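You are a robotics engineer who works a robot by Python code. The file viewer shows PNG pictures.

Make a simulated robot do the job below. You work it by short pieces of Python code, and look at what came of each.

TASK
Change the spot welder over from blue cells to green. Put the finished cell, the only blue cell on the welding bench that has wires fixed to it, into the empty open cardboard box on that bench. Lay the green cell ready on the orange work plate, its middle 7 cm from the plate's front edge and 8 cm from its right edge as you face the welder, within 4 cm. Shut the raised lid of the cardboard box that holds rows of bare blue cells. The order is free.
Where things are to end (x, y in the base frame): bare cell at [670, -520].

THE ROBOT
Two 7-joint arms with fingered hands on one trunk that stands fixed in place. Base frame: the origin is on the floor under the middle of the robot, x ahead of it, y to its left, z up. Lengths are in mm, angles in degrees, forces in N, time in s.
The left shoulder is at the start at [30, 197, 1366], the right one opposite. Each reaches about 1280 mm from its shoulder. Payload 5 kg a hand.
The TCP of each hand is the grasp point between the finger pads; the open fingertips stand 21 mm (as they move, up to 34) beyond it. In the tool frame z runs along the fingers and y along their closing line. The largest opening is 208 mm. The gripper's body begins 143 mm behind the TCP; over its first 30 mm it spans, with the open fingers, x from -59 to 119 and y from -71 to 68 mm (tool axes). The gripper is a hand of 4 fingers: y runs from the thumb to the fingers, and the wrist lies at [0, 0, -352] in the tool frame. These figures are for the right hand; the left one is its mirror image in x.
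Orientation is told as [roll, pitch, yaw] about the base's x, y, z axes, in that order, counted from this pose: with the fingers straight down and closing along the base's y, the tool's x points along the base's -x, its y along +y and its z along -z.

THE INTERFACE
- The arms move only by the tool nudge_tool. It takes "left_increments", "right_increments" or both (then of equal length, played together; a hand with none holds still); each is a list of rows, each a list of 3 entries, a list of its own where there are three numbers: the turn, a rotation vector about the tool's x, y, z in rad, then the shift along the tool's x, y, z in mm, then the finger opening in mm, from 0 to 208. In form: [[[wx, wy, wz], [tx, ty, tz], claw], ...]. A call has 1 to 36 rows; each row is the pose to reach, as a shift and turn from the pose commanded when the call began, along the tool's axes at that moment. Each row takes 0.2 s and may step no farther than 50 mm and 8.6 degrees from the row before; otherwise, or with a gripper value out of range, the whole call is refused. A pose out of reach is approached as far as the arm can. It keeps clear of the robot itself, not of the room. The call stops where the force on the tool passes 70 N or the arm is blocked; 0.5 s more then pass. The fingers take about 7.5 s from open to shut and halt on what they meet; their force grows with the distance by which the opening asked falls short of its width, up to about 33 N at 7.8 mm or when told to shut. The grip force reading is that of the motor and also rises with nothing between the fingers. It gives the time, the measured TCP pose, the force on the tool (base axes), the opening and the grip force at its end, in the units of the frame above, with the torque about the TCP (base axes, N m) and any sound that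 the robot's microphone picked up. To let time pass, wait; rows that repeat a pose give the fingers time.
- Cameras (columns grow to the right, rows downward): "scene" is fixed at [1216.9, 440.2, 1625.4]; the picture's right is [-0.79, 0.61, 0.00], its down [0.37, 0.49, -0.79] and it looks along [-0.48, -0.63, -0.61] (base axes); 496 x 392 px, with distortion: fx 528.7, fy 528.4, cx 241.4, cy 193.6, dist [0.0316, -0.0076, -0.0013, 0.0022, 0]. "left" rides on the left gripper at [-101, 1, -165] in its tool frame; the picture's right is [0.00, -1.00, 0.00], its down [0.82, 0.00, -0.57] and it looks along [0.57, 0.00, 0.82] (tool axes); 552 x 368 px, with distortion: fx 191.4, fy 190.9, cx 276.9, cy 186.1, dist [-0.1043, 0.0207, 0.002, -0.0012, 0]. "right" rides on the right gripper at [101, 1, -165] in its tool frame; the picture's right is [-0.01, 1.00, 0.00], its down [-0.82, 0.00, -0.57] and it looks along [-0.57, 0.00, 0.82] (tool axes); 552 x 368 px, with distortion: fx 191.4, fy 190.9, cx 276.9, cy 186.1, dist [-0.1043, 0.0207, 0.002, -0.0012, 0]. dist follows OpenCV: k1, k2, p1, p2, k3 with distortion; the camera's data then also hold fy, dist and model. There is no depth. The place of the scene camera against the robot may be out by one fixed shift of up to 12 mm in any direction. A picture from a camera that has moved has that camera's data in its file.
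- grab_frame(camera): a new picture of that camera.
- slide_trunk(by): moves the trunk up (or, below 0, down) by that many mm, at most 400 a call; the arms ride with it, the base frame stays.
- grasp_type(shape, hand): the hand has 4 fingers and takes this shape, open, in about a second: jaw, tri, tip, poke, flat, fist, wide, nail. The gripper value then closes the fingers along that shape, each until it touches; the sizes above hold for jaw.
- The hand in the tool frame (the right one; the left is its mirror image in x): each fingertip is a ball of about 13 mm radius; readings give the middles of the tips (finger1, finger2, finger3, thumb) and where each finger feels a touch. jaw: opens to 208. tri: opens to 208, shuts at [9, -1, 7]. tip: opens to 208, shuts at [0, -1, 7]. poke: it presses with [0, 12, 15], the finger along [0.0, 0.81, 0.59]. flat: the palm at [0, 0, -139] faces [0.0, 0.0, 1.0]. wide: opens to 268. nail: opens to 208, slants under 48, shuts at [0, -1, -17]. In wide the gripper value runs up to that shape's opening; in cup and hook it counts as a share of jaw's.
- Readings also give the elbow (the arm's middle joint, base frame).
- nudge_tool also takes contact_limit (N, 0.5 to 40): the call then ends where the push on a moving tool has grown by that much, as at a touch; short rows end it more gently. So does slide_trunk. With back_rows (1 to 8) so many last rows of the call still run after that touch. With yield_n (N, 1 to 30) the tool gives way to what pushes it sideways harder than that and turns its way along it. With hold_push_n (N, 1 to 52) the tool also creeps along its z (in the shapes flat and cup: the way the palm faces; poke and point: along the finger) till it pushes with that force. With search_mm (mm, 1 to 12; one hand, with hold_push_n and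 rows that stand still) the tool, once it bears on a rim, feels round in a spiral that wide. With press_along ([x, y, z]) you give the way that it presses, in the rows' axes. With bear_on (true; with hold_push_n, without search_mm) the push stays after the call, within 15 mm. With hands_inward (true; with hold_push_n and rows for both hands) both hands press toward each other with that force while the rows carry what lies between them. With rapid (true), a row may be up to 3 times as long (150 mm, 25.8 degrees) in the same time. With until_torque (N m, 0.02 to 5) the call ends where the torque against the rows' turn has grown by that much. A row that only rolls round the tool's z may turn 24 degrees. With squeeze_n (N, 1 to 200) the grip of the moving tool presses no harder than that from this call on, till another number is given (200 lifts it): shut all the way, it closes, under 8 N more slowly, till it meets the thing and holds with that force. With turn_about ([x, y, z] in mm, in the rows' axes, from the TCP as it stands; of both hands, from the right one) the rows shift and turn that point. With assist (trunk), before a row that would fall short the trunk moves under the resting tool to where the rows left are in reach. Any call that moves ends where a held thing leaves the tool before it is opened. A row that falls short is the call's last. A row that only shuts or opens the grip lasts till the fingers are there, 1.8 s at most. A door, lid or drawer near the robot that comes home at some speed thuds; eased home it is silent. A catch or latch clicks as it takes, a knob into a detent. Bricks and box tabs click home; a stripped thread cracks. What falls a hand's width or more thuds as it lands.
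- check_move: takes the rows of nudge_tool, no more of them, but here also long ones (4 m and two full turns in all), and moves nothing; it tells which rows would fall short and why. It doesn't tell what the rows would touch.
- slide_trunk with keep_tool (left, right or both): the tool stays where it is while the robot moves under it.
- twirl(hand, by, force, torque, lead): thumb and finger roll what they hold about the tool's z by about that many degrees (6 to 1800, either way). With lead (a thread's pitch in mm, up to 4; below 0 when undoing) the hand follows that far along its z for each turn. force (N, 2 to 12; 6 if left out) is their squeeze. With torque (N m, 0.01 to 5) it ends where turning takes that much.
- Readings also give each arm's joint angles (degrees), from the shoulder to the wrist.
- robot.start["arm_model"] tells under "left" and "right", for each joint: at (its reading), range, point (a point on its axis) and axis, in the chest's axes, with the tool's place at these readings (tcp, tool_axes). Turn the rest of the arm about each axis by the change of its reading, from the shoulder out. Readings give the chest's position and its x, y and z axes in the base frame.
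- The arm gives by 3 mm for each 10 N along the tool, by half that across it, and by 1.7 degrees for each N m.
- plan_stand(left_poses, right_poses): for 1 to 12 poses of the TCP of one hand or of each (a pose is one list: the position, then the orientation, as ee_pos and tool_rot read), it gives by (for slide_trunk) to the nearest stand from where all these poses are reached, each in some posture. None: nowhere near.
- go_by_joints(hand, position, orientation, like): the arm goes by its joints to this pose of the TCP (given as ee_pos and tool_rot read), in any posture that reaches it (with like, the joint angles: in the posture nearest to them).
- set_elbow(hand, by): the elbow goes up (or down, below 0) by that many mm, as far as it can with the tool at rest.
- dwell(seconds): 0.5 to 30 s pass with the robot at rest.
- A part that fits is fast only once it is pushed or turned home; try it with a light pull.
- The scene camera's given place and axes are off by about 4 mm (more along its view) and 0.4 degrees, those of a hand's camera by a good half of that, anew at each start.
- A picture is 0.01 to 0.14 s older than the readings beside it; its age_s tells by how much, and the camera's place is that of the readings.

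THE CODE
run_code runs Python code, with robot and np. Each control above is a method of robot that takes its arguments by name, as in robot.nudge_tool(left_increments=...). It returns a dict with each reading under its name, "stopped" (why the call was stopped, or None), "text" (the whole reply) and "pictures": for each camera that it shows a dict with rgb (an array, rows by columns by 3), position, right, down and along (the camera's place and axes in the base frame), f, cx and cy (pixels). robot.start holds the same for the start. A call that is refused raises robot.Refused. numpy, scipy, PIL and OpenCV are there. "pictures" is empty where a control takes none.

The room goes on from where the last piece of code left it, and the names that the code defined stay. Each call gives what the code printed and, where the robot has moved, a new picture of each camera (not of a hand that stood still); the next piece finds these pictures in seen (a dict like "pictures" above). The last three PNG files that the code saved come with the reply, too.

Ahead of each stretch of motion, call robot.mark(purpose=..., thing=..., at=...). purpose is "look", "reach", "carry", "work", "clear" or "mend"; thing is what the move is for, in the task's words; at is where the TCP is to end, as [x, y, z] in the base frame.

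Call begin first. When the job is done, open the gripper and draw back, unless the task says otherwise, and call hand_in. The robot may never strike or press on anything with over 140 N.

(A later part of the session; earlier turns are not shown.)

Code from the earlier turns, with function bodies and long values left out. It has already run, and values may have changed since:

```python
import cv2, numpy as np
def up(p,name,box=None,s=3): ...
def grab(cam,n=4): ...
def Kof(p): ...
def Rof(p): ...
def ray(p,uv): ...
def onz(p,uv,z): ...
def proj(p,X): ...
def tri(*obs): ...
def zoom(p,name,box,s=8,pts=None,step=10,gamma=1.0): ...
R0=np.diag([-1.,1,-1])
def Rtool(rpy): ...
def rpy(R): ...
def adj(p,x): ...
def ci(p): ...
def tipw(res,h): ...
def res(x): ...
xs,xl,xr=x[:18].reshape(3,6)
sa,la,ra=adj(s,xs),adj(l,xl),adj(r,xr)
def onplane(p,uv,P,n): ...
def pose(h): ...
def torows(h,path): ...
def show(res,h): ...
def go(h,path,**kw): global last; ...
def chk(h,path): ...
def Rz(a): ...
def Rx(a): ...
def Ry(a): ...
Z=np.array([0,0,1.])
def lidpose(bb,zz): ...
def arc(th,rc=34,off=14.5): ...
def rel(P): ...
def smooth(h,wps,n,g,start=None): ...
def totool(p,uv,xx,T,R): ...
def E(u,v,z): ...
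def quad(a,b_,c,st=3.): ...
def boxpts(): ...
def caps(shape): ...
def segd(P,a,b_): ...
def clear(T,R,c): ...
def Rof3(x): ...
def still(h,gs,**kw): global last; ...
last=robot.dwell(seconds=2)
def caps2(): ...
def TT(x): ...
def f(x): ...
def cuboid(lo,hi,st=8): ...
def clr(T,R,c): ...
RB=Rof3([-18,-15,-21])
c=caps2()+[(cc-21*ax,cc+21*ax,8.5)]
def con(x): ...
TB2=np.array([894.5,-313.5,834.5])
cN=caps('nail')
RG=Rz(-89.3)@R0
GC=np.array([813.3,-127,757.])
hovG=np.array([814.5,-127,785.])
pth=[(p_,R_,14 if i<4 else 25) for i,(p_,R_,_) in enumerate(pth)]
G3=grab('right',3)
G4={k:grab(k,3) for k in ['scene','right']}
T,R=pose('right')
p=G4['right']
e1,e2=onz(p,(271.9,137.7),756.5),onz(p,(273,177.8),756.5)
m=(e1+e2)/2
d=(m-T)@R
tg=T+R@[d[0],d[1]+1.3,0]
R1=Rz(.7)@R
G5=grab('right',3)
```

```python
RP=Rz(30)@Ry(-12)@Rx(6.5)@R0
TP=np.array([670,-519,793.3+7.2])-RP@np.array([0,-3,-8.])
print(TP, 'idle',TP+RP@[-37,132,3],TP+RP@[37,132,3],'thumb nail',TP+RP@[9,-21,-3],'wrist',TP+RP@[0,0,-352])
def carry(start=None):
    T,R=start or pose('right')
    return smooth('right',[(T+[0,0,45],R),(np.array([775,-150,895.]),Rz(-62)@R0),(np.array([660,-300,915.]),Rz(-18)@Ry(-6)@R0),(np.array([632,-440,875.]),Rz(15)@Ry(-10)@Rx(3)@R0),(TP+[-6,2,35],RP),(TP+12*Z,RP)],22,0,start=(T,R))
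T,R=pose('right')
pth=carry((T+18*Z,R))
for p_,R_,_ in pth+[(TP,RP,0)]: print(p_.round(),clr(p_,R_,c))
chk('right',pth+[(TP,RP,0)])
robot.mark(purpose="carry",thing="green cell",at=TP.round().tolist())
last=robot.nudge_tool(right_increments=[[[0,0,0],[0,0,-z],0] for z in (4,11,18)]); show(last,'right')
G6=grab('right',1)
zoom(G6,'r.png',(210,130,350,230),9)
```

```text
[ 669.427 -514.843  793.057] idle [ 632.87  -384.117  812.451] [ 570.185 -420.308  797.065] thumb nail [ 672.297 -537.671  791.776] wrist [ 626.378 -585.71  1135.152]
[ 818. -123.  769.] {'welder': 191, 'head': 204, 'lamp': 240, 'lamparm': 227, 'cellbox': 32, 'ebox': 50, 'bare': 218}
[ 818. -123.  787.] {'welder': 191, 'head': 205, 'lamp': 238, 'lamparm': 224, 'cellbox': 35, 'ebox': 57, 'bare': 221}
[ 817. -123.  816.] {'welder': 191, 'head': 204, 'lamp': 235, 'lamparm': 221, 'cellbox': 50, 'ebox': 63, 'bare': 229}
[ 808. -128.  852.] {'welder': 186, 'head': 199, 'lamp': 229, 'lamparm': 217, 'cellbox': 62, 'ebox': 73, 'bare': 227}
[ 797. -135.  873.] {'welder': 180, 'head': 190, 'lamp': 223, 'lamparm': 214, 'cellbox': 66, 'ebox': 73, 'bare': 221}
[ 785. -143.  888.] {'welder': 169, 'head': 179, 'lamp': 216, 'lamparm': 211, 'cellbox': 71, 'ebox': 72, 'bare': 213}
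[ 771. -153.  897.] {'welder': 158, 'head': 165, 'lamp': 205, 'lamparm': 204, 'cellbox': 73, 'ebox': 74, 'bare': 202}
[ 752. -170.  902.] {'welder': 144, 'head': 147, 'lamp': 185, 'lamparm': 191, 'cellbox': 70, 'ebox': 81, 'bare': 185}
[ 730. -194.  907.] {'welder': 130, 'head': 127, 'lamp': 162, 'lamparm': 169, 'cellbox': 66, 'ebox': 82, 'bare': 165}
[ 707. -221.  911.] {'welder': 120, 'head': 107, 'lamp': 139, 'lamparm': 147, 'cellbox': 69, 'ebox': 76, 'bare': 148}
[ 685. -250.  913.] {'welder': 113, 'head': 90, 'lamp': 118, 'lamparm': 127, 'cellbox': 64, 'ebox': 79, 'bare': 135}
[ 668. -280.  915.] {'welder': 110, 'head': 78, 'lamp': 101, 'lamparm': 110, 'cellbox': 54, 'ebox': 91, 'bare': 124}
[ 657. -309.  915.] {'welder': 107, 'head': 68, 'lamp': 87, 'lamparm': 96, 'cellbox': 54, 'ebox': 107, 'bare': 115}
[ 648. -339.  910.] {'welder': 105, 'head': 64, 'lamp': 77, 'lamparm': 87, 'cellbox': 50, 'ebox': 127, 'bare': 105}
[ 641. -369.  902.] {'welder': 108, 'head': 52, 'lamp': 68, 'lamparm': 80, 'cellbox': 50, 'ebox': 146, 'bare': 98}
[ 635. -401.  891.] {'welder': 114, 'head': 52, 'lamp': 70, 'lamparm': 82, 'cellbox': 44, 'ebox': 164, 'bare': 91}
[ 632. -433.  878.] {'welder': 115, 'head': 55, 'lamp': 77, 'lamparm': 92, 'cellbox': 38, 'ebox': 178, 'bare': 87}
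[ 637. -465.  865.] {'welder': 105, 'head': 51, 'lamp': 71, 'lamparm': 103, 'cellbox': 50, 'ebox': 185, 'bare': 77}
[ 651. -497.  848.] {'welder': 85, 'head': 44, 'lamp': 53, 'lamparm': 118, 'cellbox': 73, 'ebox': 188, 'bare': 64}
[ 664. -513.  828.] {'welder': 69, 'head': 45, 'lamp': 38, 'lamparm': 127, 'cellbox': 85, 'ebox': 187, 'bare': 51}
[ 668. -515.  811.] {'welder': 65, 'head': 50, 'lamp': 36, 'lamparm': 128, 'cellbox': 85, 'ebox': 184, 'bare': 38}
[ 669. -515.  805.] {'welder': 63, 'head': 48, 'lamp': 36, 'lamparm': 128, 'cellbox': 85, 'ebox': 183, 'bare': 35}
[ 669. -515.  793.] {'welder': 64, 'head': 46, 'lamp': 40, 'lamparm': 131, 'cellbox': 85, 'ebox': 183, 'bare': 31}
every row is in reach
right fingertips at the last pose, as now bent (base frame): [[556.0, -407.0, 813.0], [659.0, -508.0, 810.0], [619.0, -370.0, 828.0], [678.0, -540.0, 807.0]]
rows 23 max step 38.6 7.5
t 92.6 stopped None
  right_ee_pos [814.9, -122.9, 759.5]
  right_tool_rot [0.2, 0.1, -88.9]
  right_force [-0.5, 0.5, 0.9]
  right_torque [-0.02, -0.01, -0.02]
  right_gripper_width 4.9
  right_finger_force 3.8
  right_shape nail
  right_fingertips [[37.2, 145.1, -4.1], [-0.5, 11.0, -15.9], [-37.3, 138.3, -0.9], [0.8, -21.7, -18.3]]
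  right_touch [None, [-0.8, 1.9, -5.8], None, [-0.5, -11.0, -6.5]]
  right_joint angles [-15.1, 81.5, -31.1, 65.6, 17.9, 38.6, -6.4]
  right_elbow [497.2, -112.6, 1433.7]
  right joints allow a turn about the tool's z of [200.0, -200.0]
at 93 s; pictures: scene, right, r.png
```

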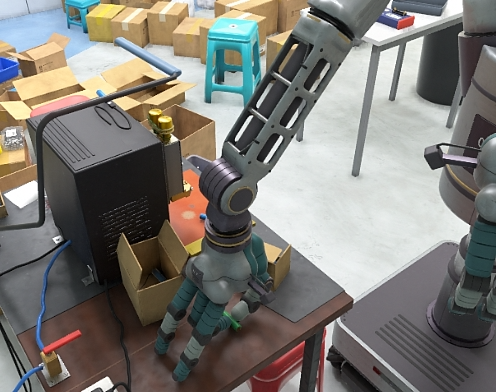

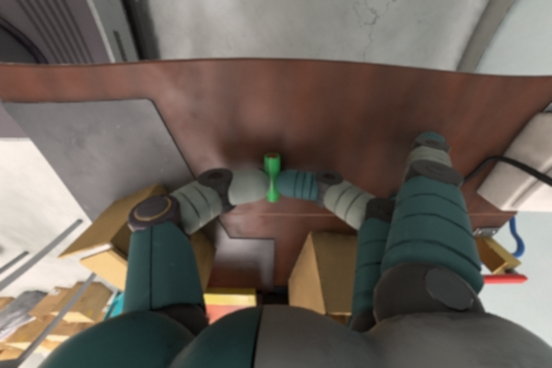

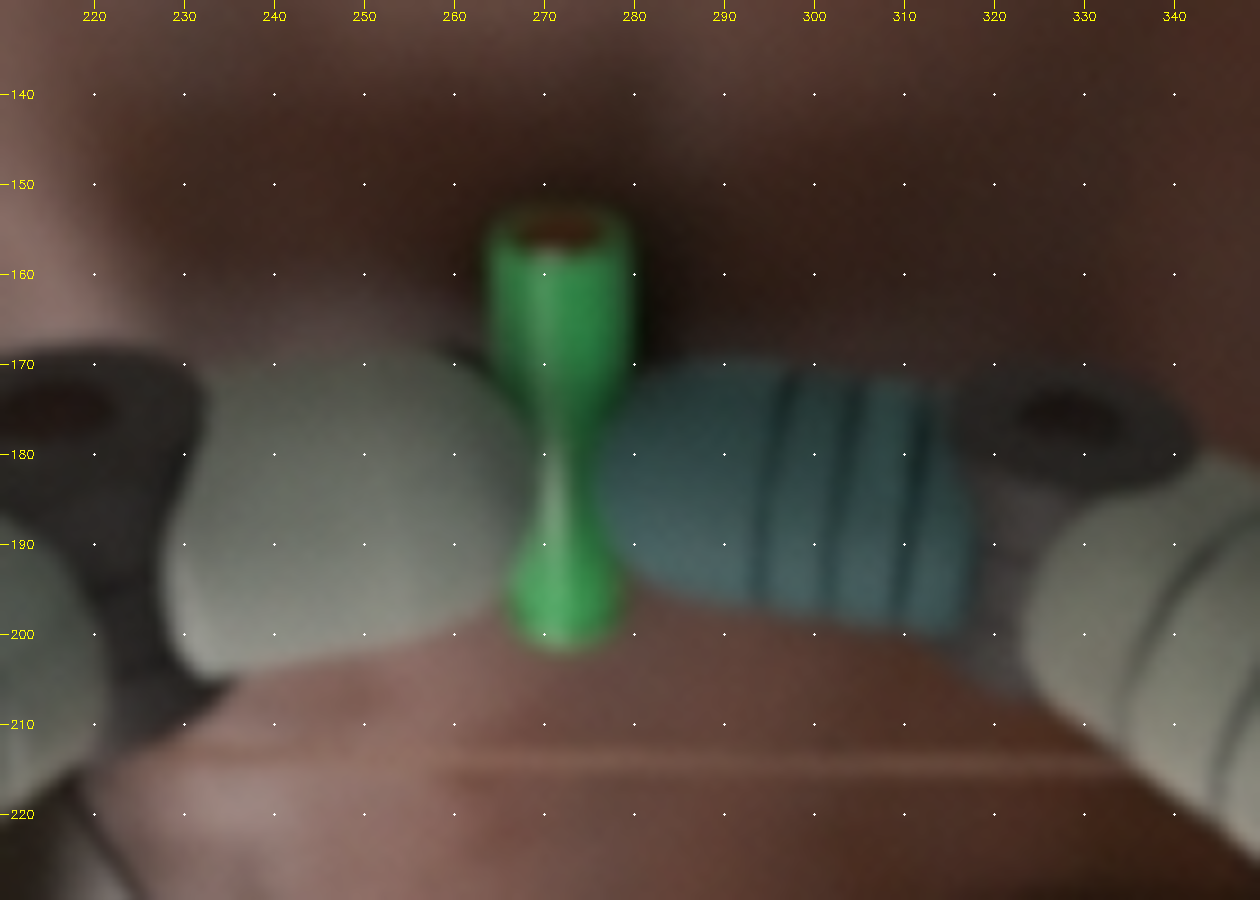

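```python
last=robot.dwell(seconds=1.5); show(last,'right')
G7=grab('right',3)
a=np.concatenate([q['rgb'][145:210,250:295] for q in (G5,G6,G7)],1); up(a,'cmp.png',None,11)
def gcen(p):
    im=p['rgb'][140:215,250:300].astype(float); g=np.clip(im[...,1]-im[...,0]-15,0,20)*(im[...,1]>im[...,2]*1.25)
    rows=g.sum(1); v=np.nonzero(rows>60)[0]; return v[0]+140,v[-1]+140,rows[v[-1]-1:v[-1]+3].round()
print([gcen(q) for q in (G5,G6,G7)])
```

```text
t 94.1 stopped None
  right_ee_pos [815.0, -123.2, 759.1]
  right_tool_rot [0.1, 0.1, -88.9]
  right_force [0.0, -0.5, -0.4]
  right_mean force [-0.09, -0.07, -0.19]
  right_torque [0.01, -0.02, 0.03]
  right_gripper_width 4.9
  right_finger_force 4.0
  right_shape nail
  right_fingertips [[37.2, 145.1, -4.1], [-0.5, 11.0, -15.9], [-37.3, 138.3, -0.9], [0.8, -21.7, -18.3]]
  right_touch [None, [-0.3, 1.9, -6.1], None, [0.2, -9.8, -5.9]]
  right_joint angles [-15.1, 81.6, -31.1, 65.4, 17.8, 38.9, -6.3]
  right_elbow [495.9, -110.9, 1432.0]
[(np.int64(159), np.int64(203), array([197., 145.,  23.,   0.])), (np.int64(157), np.int64(201), array([170.,  65.,   0.,   0.])), (np.int64(157), np.int64(201), array([165.,  63.,   0.,   0.]))]
at 94 s; pictures: scene, cmp.png
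```

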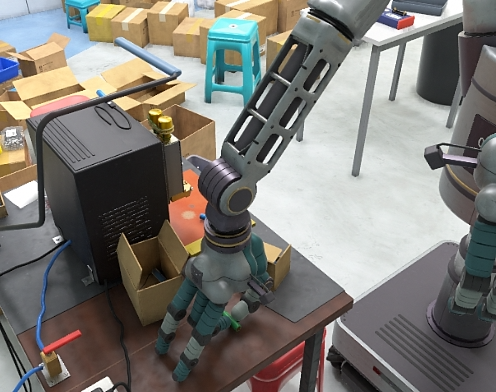

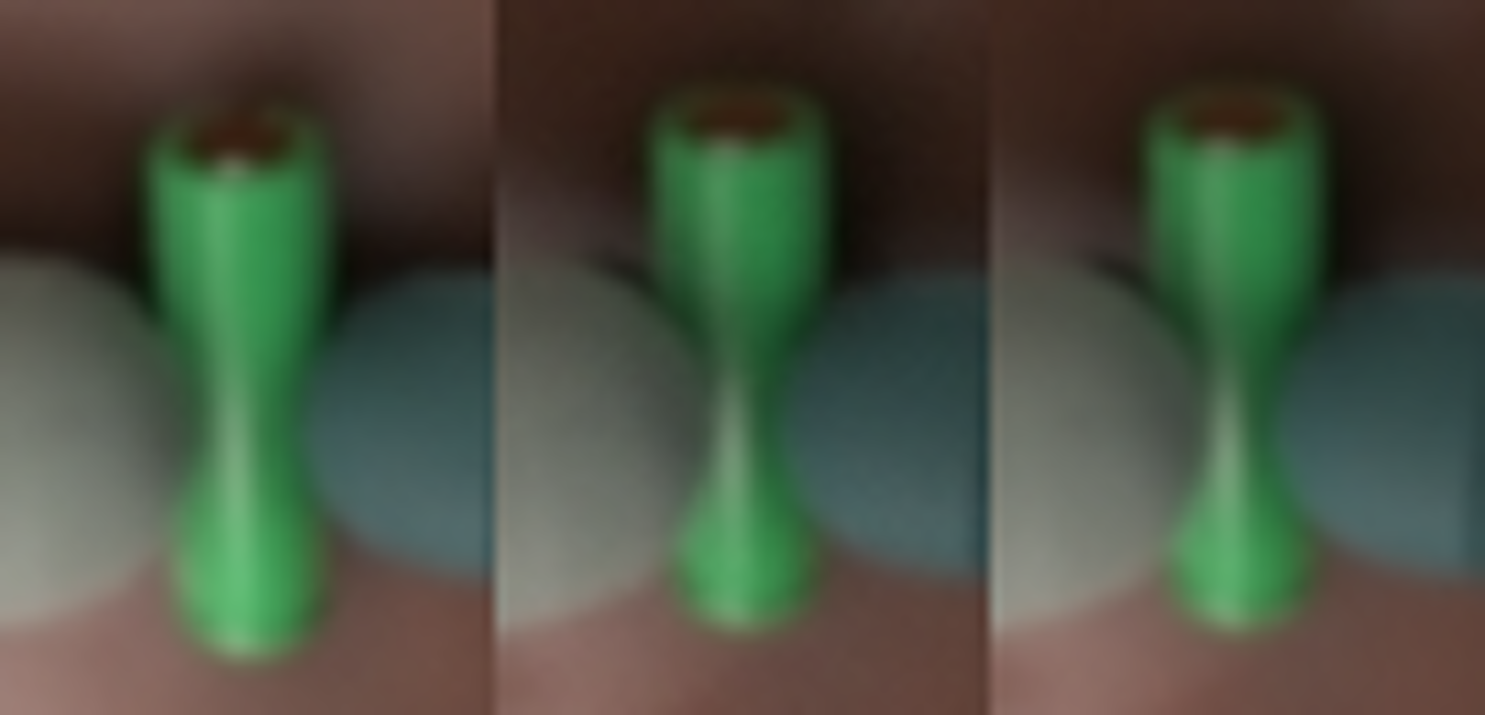

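```python
RP=Rz(30)@Ry(-9)@Rx(4.5)@R0
cg=np.array([0,-4.5,-4.5])
TP=np.array([670,-519,793.3+7.2])-RP@cg
T,R=pose('right')
pth=smooth('right',[(T+[0,0,45],R),(np.array([775,-150,885.]),Rz(-62)@R0),(np.array([660,-300,900.]),Rz(-18)@Ry(-6)@R0),(np.array([632,-440,870.]),Rz(15)@Ry(-9)@Rx(3)@R0),(TP+[-6,2,35],RP),(TP+12*Z,RP)],25,0)
cl=[clr(p_,R_,c) for p_,R_,_ in pth]; print({k:min(q[k] for q in cl) for k in cl[0]})
assert min(min(q.values()) for q in cl)>18
robot.mark(purpose="carry",thing="green cell",at=TP.round().tolist())
go('right',pth)
G8={k:grab(k,2) for k in ['scene','right']}
zoom(G8['right'],'r.png',(130,70,450,290),4,pts=[[670,-519,800.5]],step=20)
```

```text
{'welder': 60, 'head': 44, 'lamp': 25, 'lamparm': 80, 'cellbox': 30, 'ebox': 47, 'bare': 33}
t 100.3 stopped None
  right_ee_pos [667.0, -515.5, 809.0]
  right_tool_rot [4.6, -8.8, 29.9]
  right_force [0.2, 0.9, -0.6]
  right_torque [-0.05, 0.09, 0.04]
  right_gripper_width 4.8
  right_finger_force 4.0
  right_shape nail
  right_fingertips [[37.2, 145.1, -4.1], [-0.5, 11.0, -15.9], [-37.3, 138.3, -0.9], [0.8, -21.7, -18.3]]
  right_touch [None, [0.5, 1.7, -6.4], None, [0.2, -10.9, -6.2]]
  right_joint angles [42.3, 55.0, 11.5, 85.5, -30.1, 31.9, -133.3]
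  right_elbow [343.2, -537.1, 1495.3]
  right joints allow a turn about the tool's z of [360.0, -60.0]
at 100 s; pictures: scene, right, r.png
```

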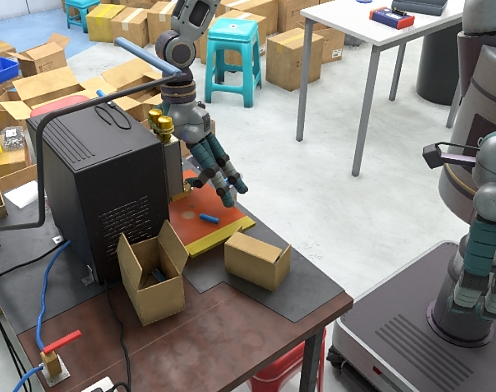

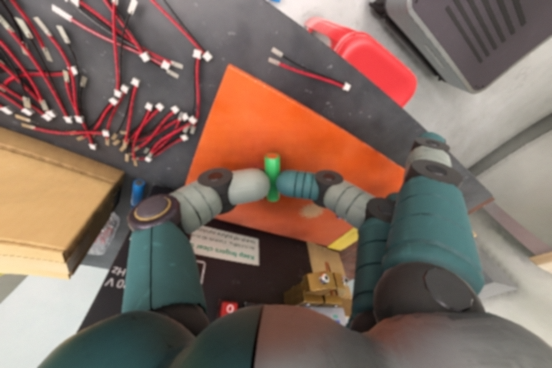

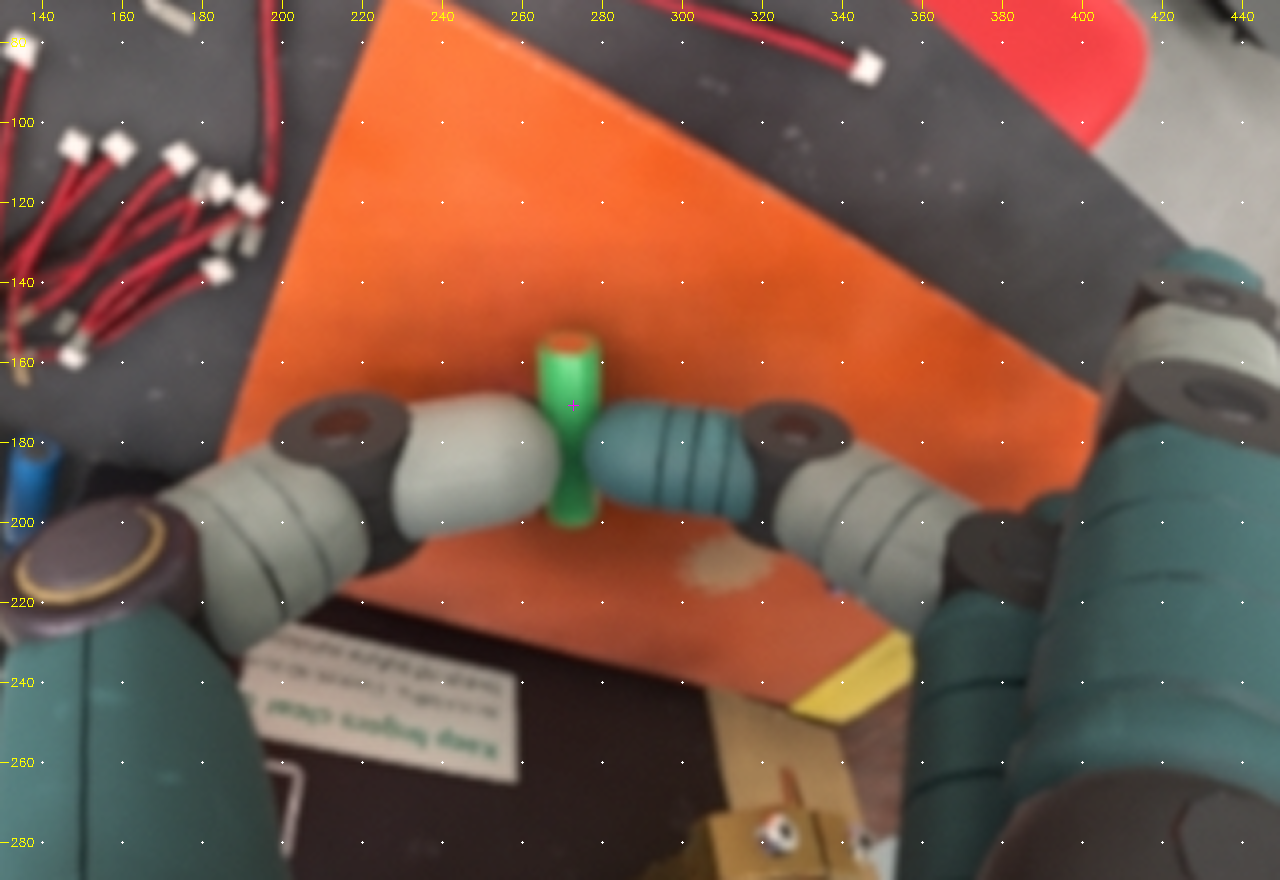

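```python
p=G8['right']; print('edges',[onz(p,uv,793.3).round() for uv in [(228.5,64),(280,92),(360,139),(200,137),(186,178)]])
T,R=pose('right')
go('right',[(T+[2,0,0]*np.array(min(1,z/6))-z*Z,RP,0) for z in (3,6,8,9.5,11,12.5,14,15.5,17)],contact_limit=2.5)
G9=grab('right',2)
zoom(G9,'r.png',(210,130,350,230),9)
```

```text
edges [array([ 601., -595.,  793.]), array([ 600., -551.,  793.]), array([ 599., -458.,  793.]), array([ 670., -596.,  793.]), array([ 726., -596.,  793.])]
t 102.8 stopped stopped in row 9 (right hand): the force on the tool changed by as much as was asked; the commanded pose now lies on the row's line, as far along as the tool got
  right_ee_pos [669.8, -516.6, 793.3]
  right_tool_rot [4.4, -8.9, 30.2]
  right_force [-0.6, -0.3, 1.0]
  right_torque [0.01, 0.05, 0.01]
  right_gripper_width 5.2
  right_finger_force 4.0
  right_shape nail
  right_fingertips [[37.2, 145.1, -4.1], [-0.5, 11.0, -15.9], [-37.3, 138.3, -0.9], [-0.4, -22.3, -18.9]]
  right_touch [None, [-3.1, 3.2, -7.9], None, [-5.5, -11.4, -7.0]]
  right_joint angles [42.3, 56.5, 11.3, 84.4, -30.6, 31.2, -133.4]
  right_elbow [350.0, -534.3, 1486.2]
  right joints allow a turn about the tool's z of [360.0, -60.0]
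  stopped in row 9 (right hand) the force on the tool changed by as much as was asked; the commanded pose now lies on the row's line, as far along as the tool got
at 103 s; pictures: scene, right, r.png
```

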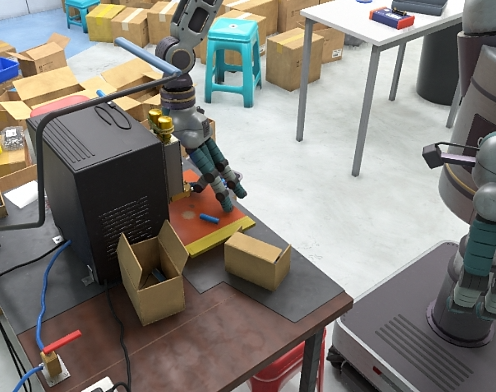

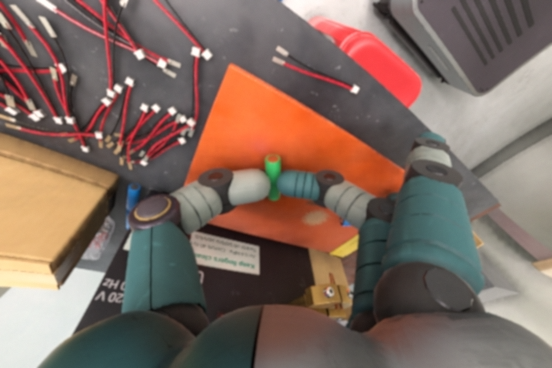

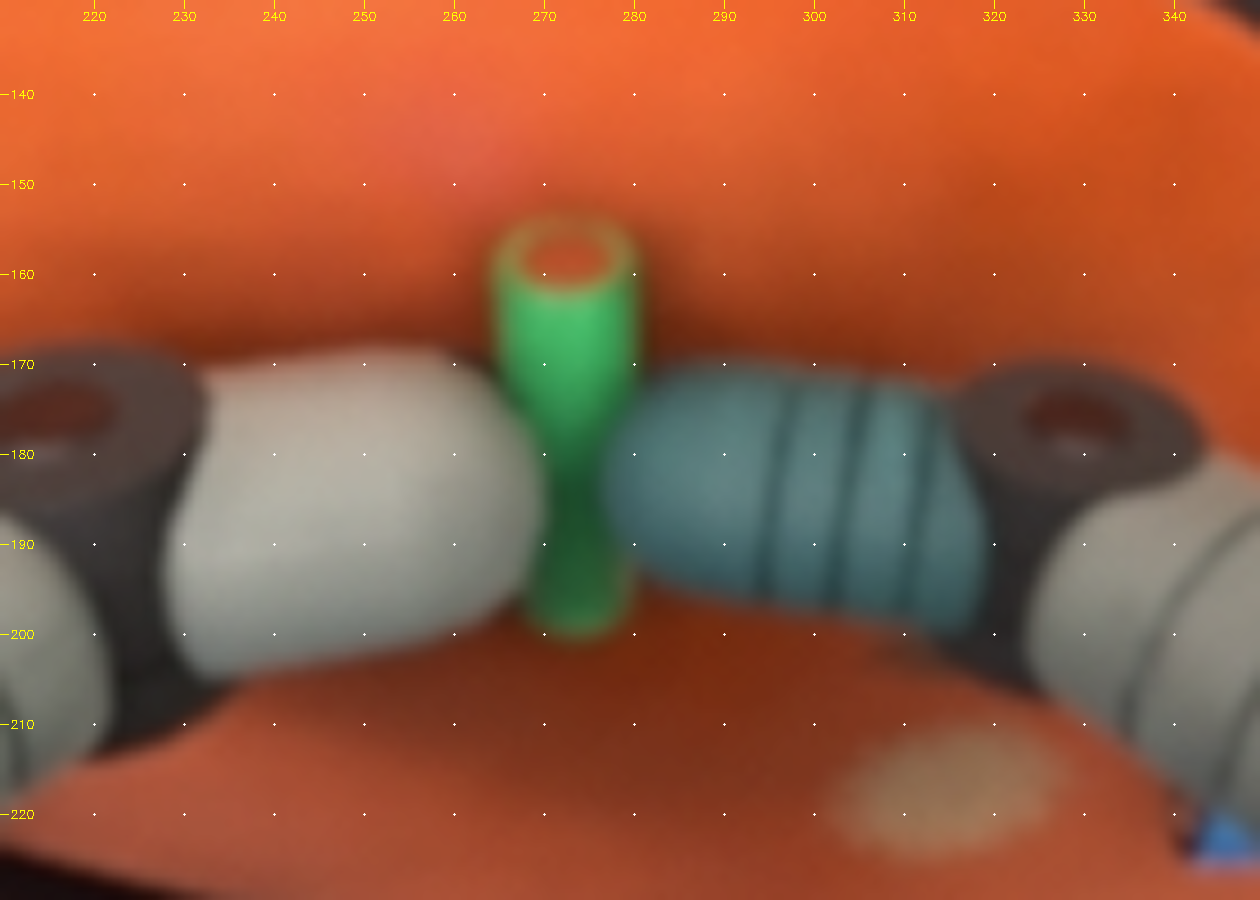

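```python
end=np.array([540,-530,1020.])
robot.mark(purpose="clear",thing="green cell",at=end.tolist())
still('right',[22,22])
T,R=pose('right')
pth=smooth('right',[(T+[-2,-1,35],R),(T+[-25,-5,100],R),(end,Rz(8)@Ry(-3)@R0)],20,208)
pth=[(p_,R_,22 if p_[2]<T[2]+45 else 208) for p_,R_,_ in pth]
cl=[clr(p_,R_,cN+[(np.array([0,-120,6.]),np.array([0,-100,-76.]),20)]) for p_,R_,_ in pth]; print({k:min(q[k] for q in cl) for k in cl[0]})
assert min(min(q.values()) for q in cl)>15
go('right',pth)
K={k:grab(k,6) for k in ['scene','right']}
zoom(K['right'],'r.png',(150,90,470,290),5,pts=[[670,-520,800.5]],step=20)
zoom(adj(K['scene'],xs),'s.png',(105,155,305,335),7,pts=[[670,-520,802]],gamma=.65)
```

```text
t 104.5 stopped None
  right_ee_pos [669.9, -515.0, 794.0]
  right_tool_rot [4.4, -9.0, 30.2]
  right_force [0.0, -0.8, 0.5]
  right_mean force [0.16, -0.03, 0.5]
  right_torque [-0.04, 0.01, 0.01]
  right_gripper_width 22.9
  right_finger_force 0.1
  right_shape nail
  right_fingertips [[37.1, 159.5, -15.2], [0.4, 24.0, -16.2], [-37.3, 163.8, -18.8], [0.6, -26.5, -19.4]]
  right_joint angles [42.3, 56.5, 11.3, 84.6, -30.6, 31.1, -133.4]
  right_elbow [347.7, -537.3, 1487.9]
  right joints allow a turn about the tool's z of [360.0, -60.0]
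{'welder': 36, 'head': 47, 'lamp': 23, 'lamparm': 106, 'cellbox': 67, 'ebox': 182, 'bare': 50}
t 109.0 stopped None
  right_ee_pos [540.8, -530.5, 1019.7]
  right_tool_rot [0.3, -3.2, 8.0]
  right_force [0.1, 0.5, 0.7]
  right_torque [-0.01, -0.01, 0.02]
  right_gripper_width 206.8
  right_finger_force 0.1
  right_shape nail
  right_fingertips [[37.4, 164.2, -20.1], [0.0, 116.6, 7.9], [-37.3, 163.8, -18.8], [-0.5, -119.9, 4.8]]
  right_joint angles [36.0, 25.2, 3.9, 111.2, -29.9, 33.6, -107.7]
  right_elbow [229.7, -471.5, 1708.2]
  right joints allow a turn about the tool's z of [360.0, -80.0]
at 109 s; pictures: scene, right, r.png, s.png
```

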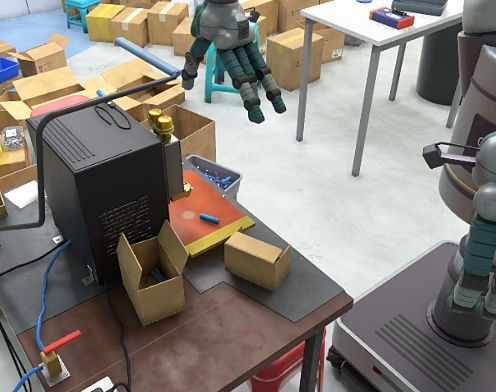

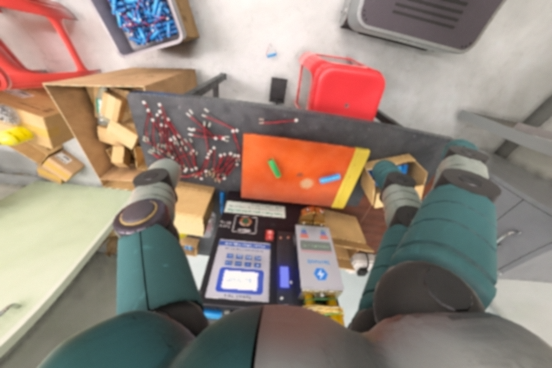

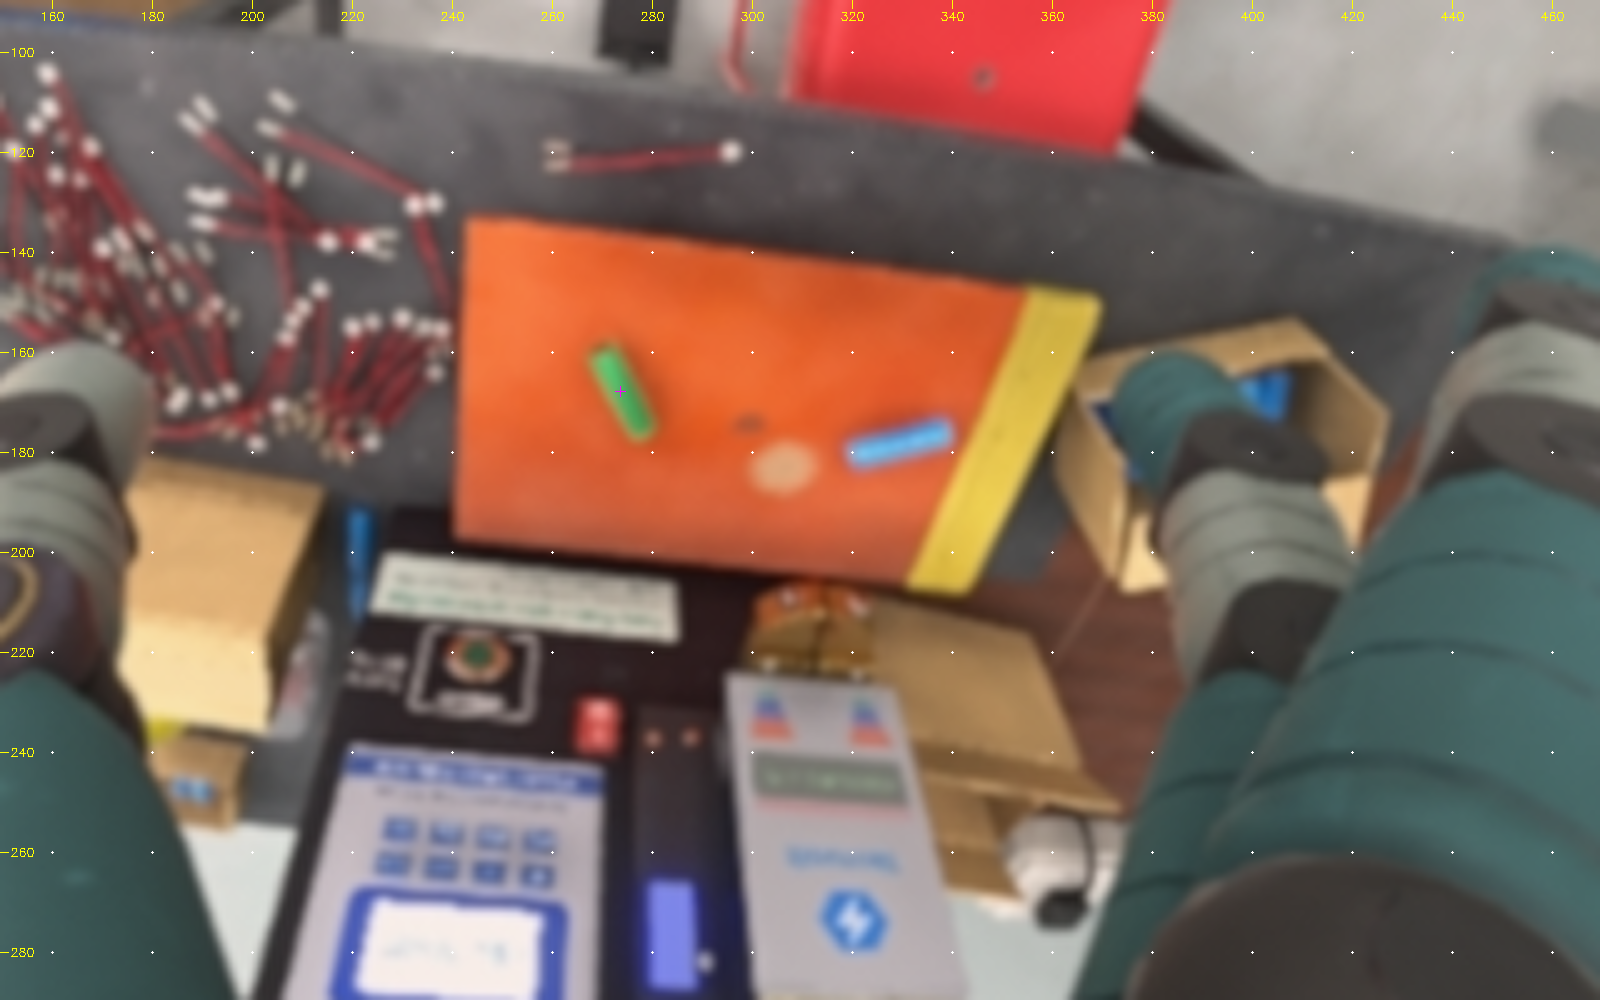

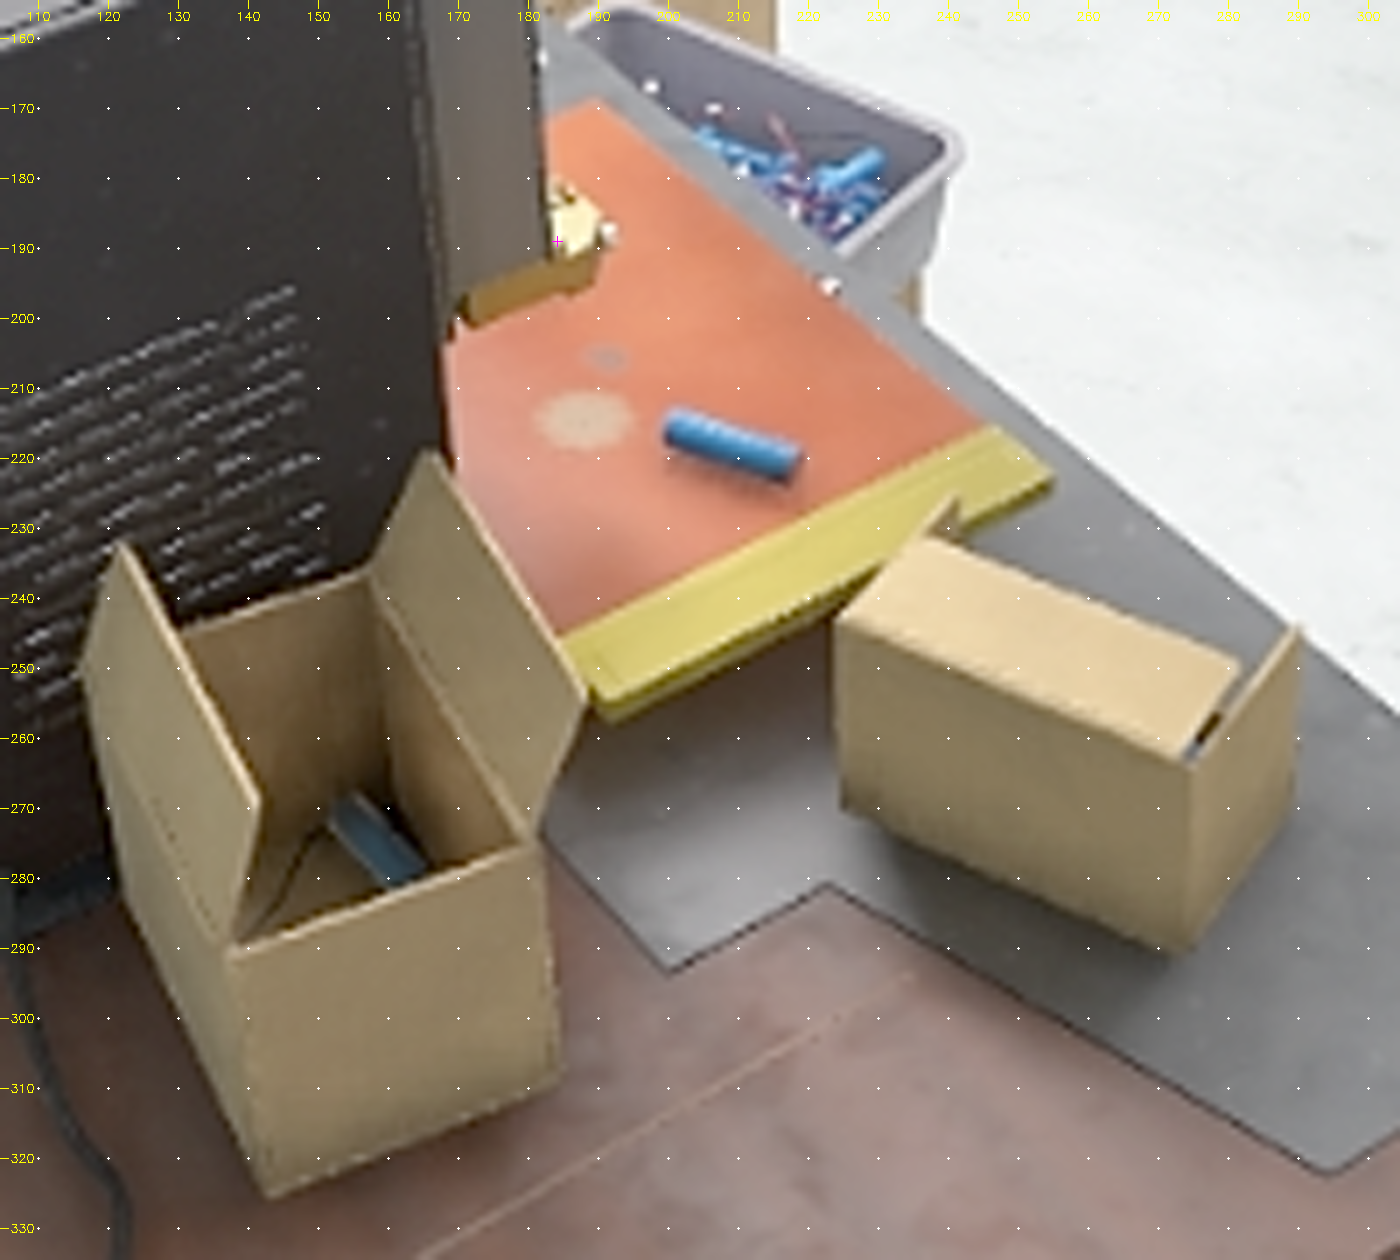

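```python
p=K['right']
g_=onz(p,(274,168),800.5); cn=onz(p,(242.8,133),793.3)
print('green',g_.round(1),'from front/right edge',(g_-cn)[:2].round(1))
def ends(p,a,b_):
    A_,B_=onz(p,a,800.5),onz(p,b_,800.5); d=B_-A_; return ((A_+B_)/2).round(1),np.degrees(np.arctan2(d[1],d[0])).round(1)
print('bare blue before',ends(sa,(202,215.8),(219.7,221.8)),'after',ends(sa,(200.2,215.3),(218,220.8)))
```

```text
green [ 670.5 -519.2  800.5] from front/right edge [74.4 76.1]
bare blue before (array([ 681.8, -381.8,  800.5]), np.float64(115.8)) after (array([ 683.6, -386.7,  800.5]), np.float64(117.9))
at 109 s; pictures: none, as the robot has not moved
```

Request:
hand_in()

```text
Handed in.
```

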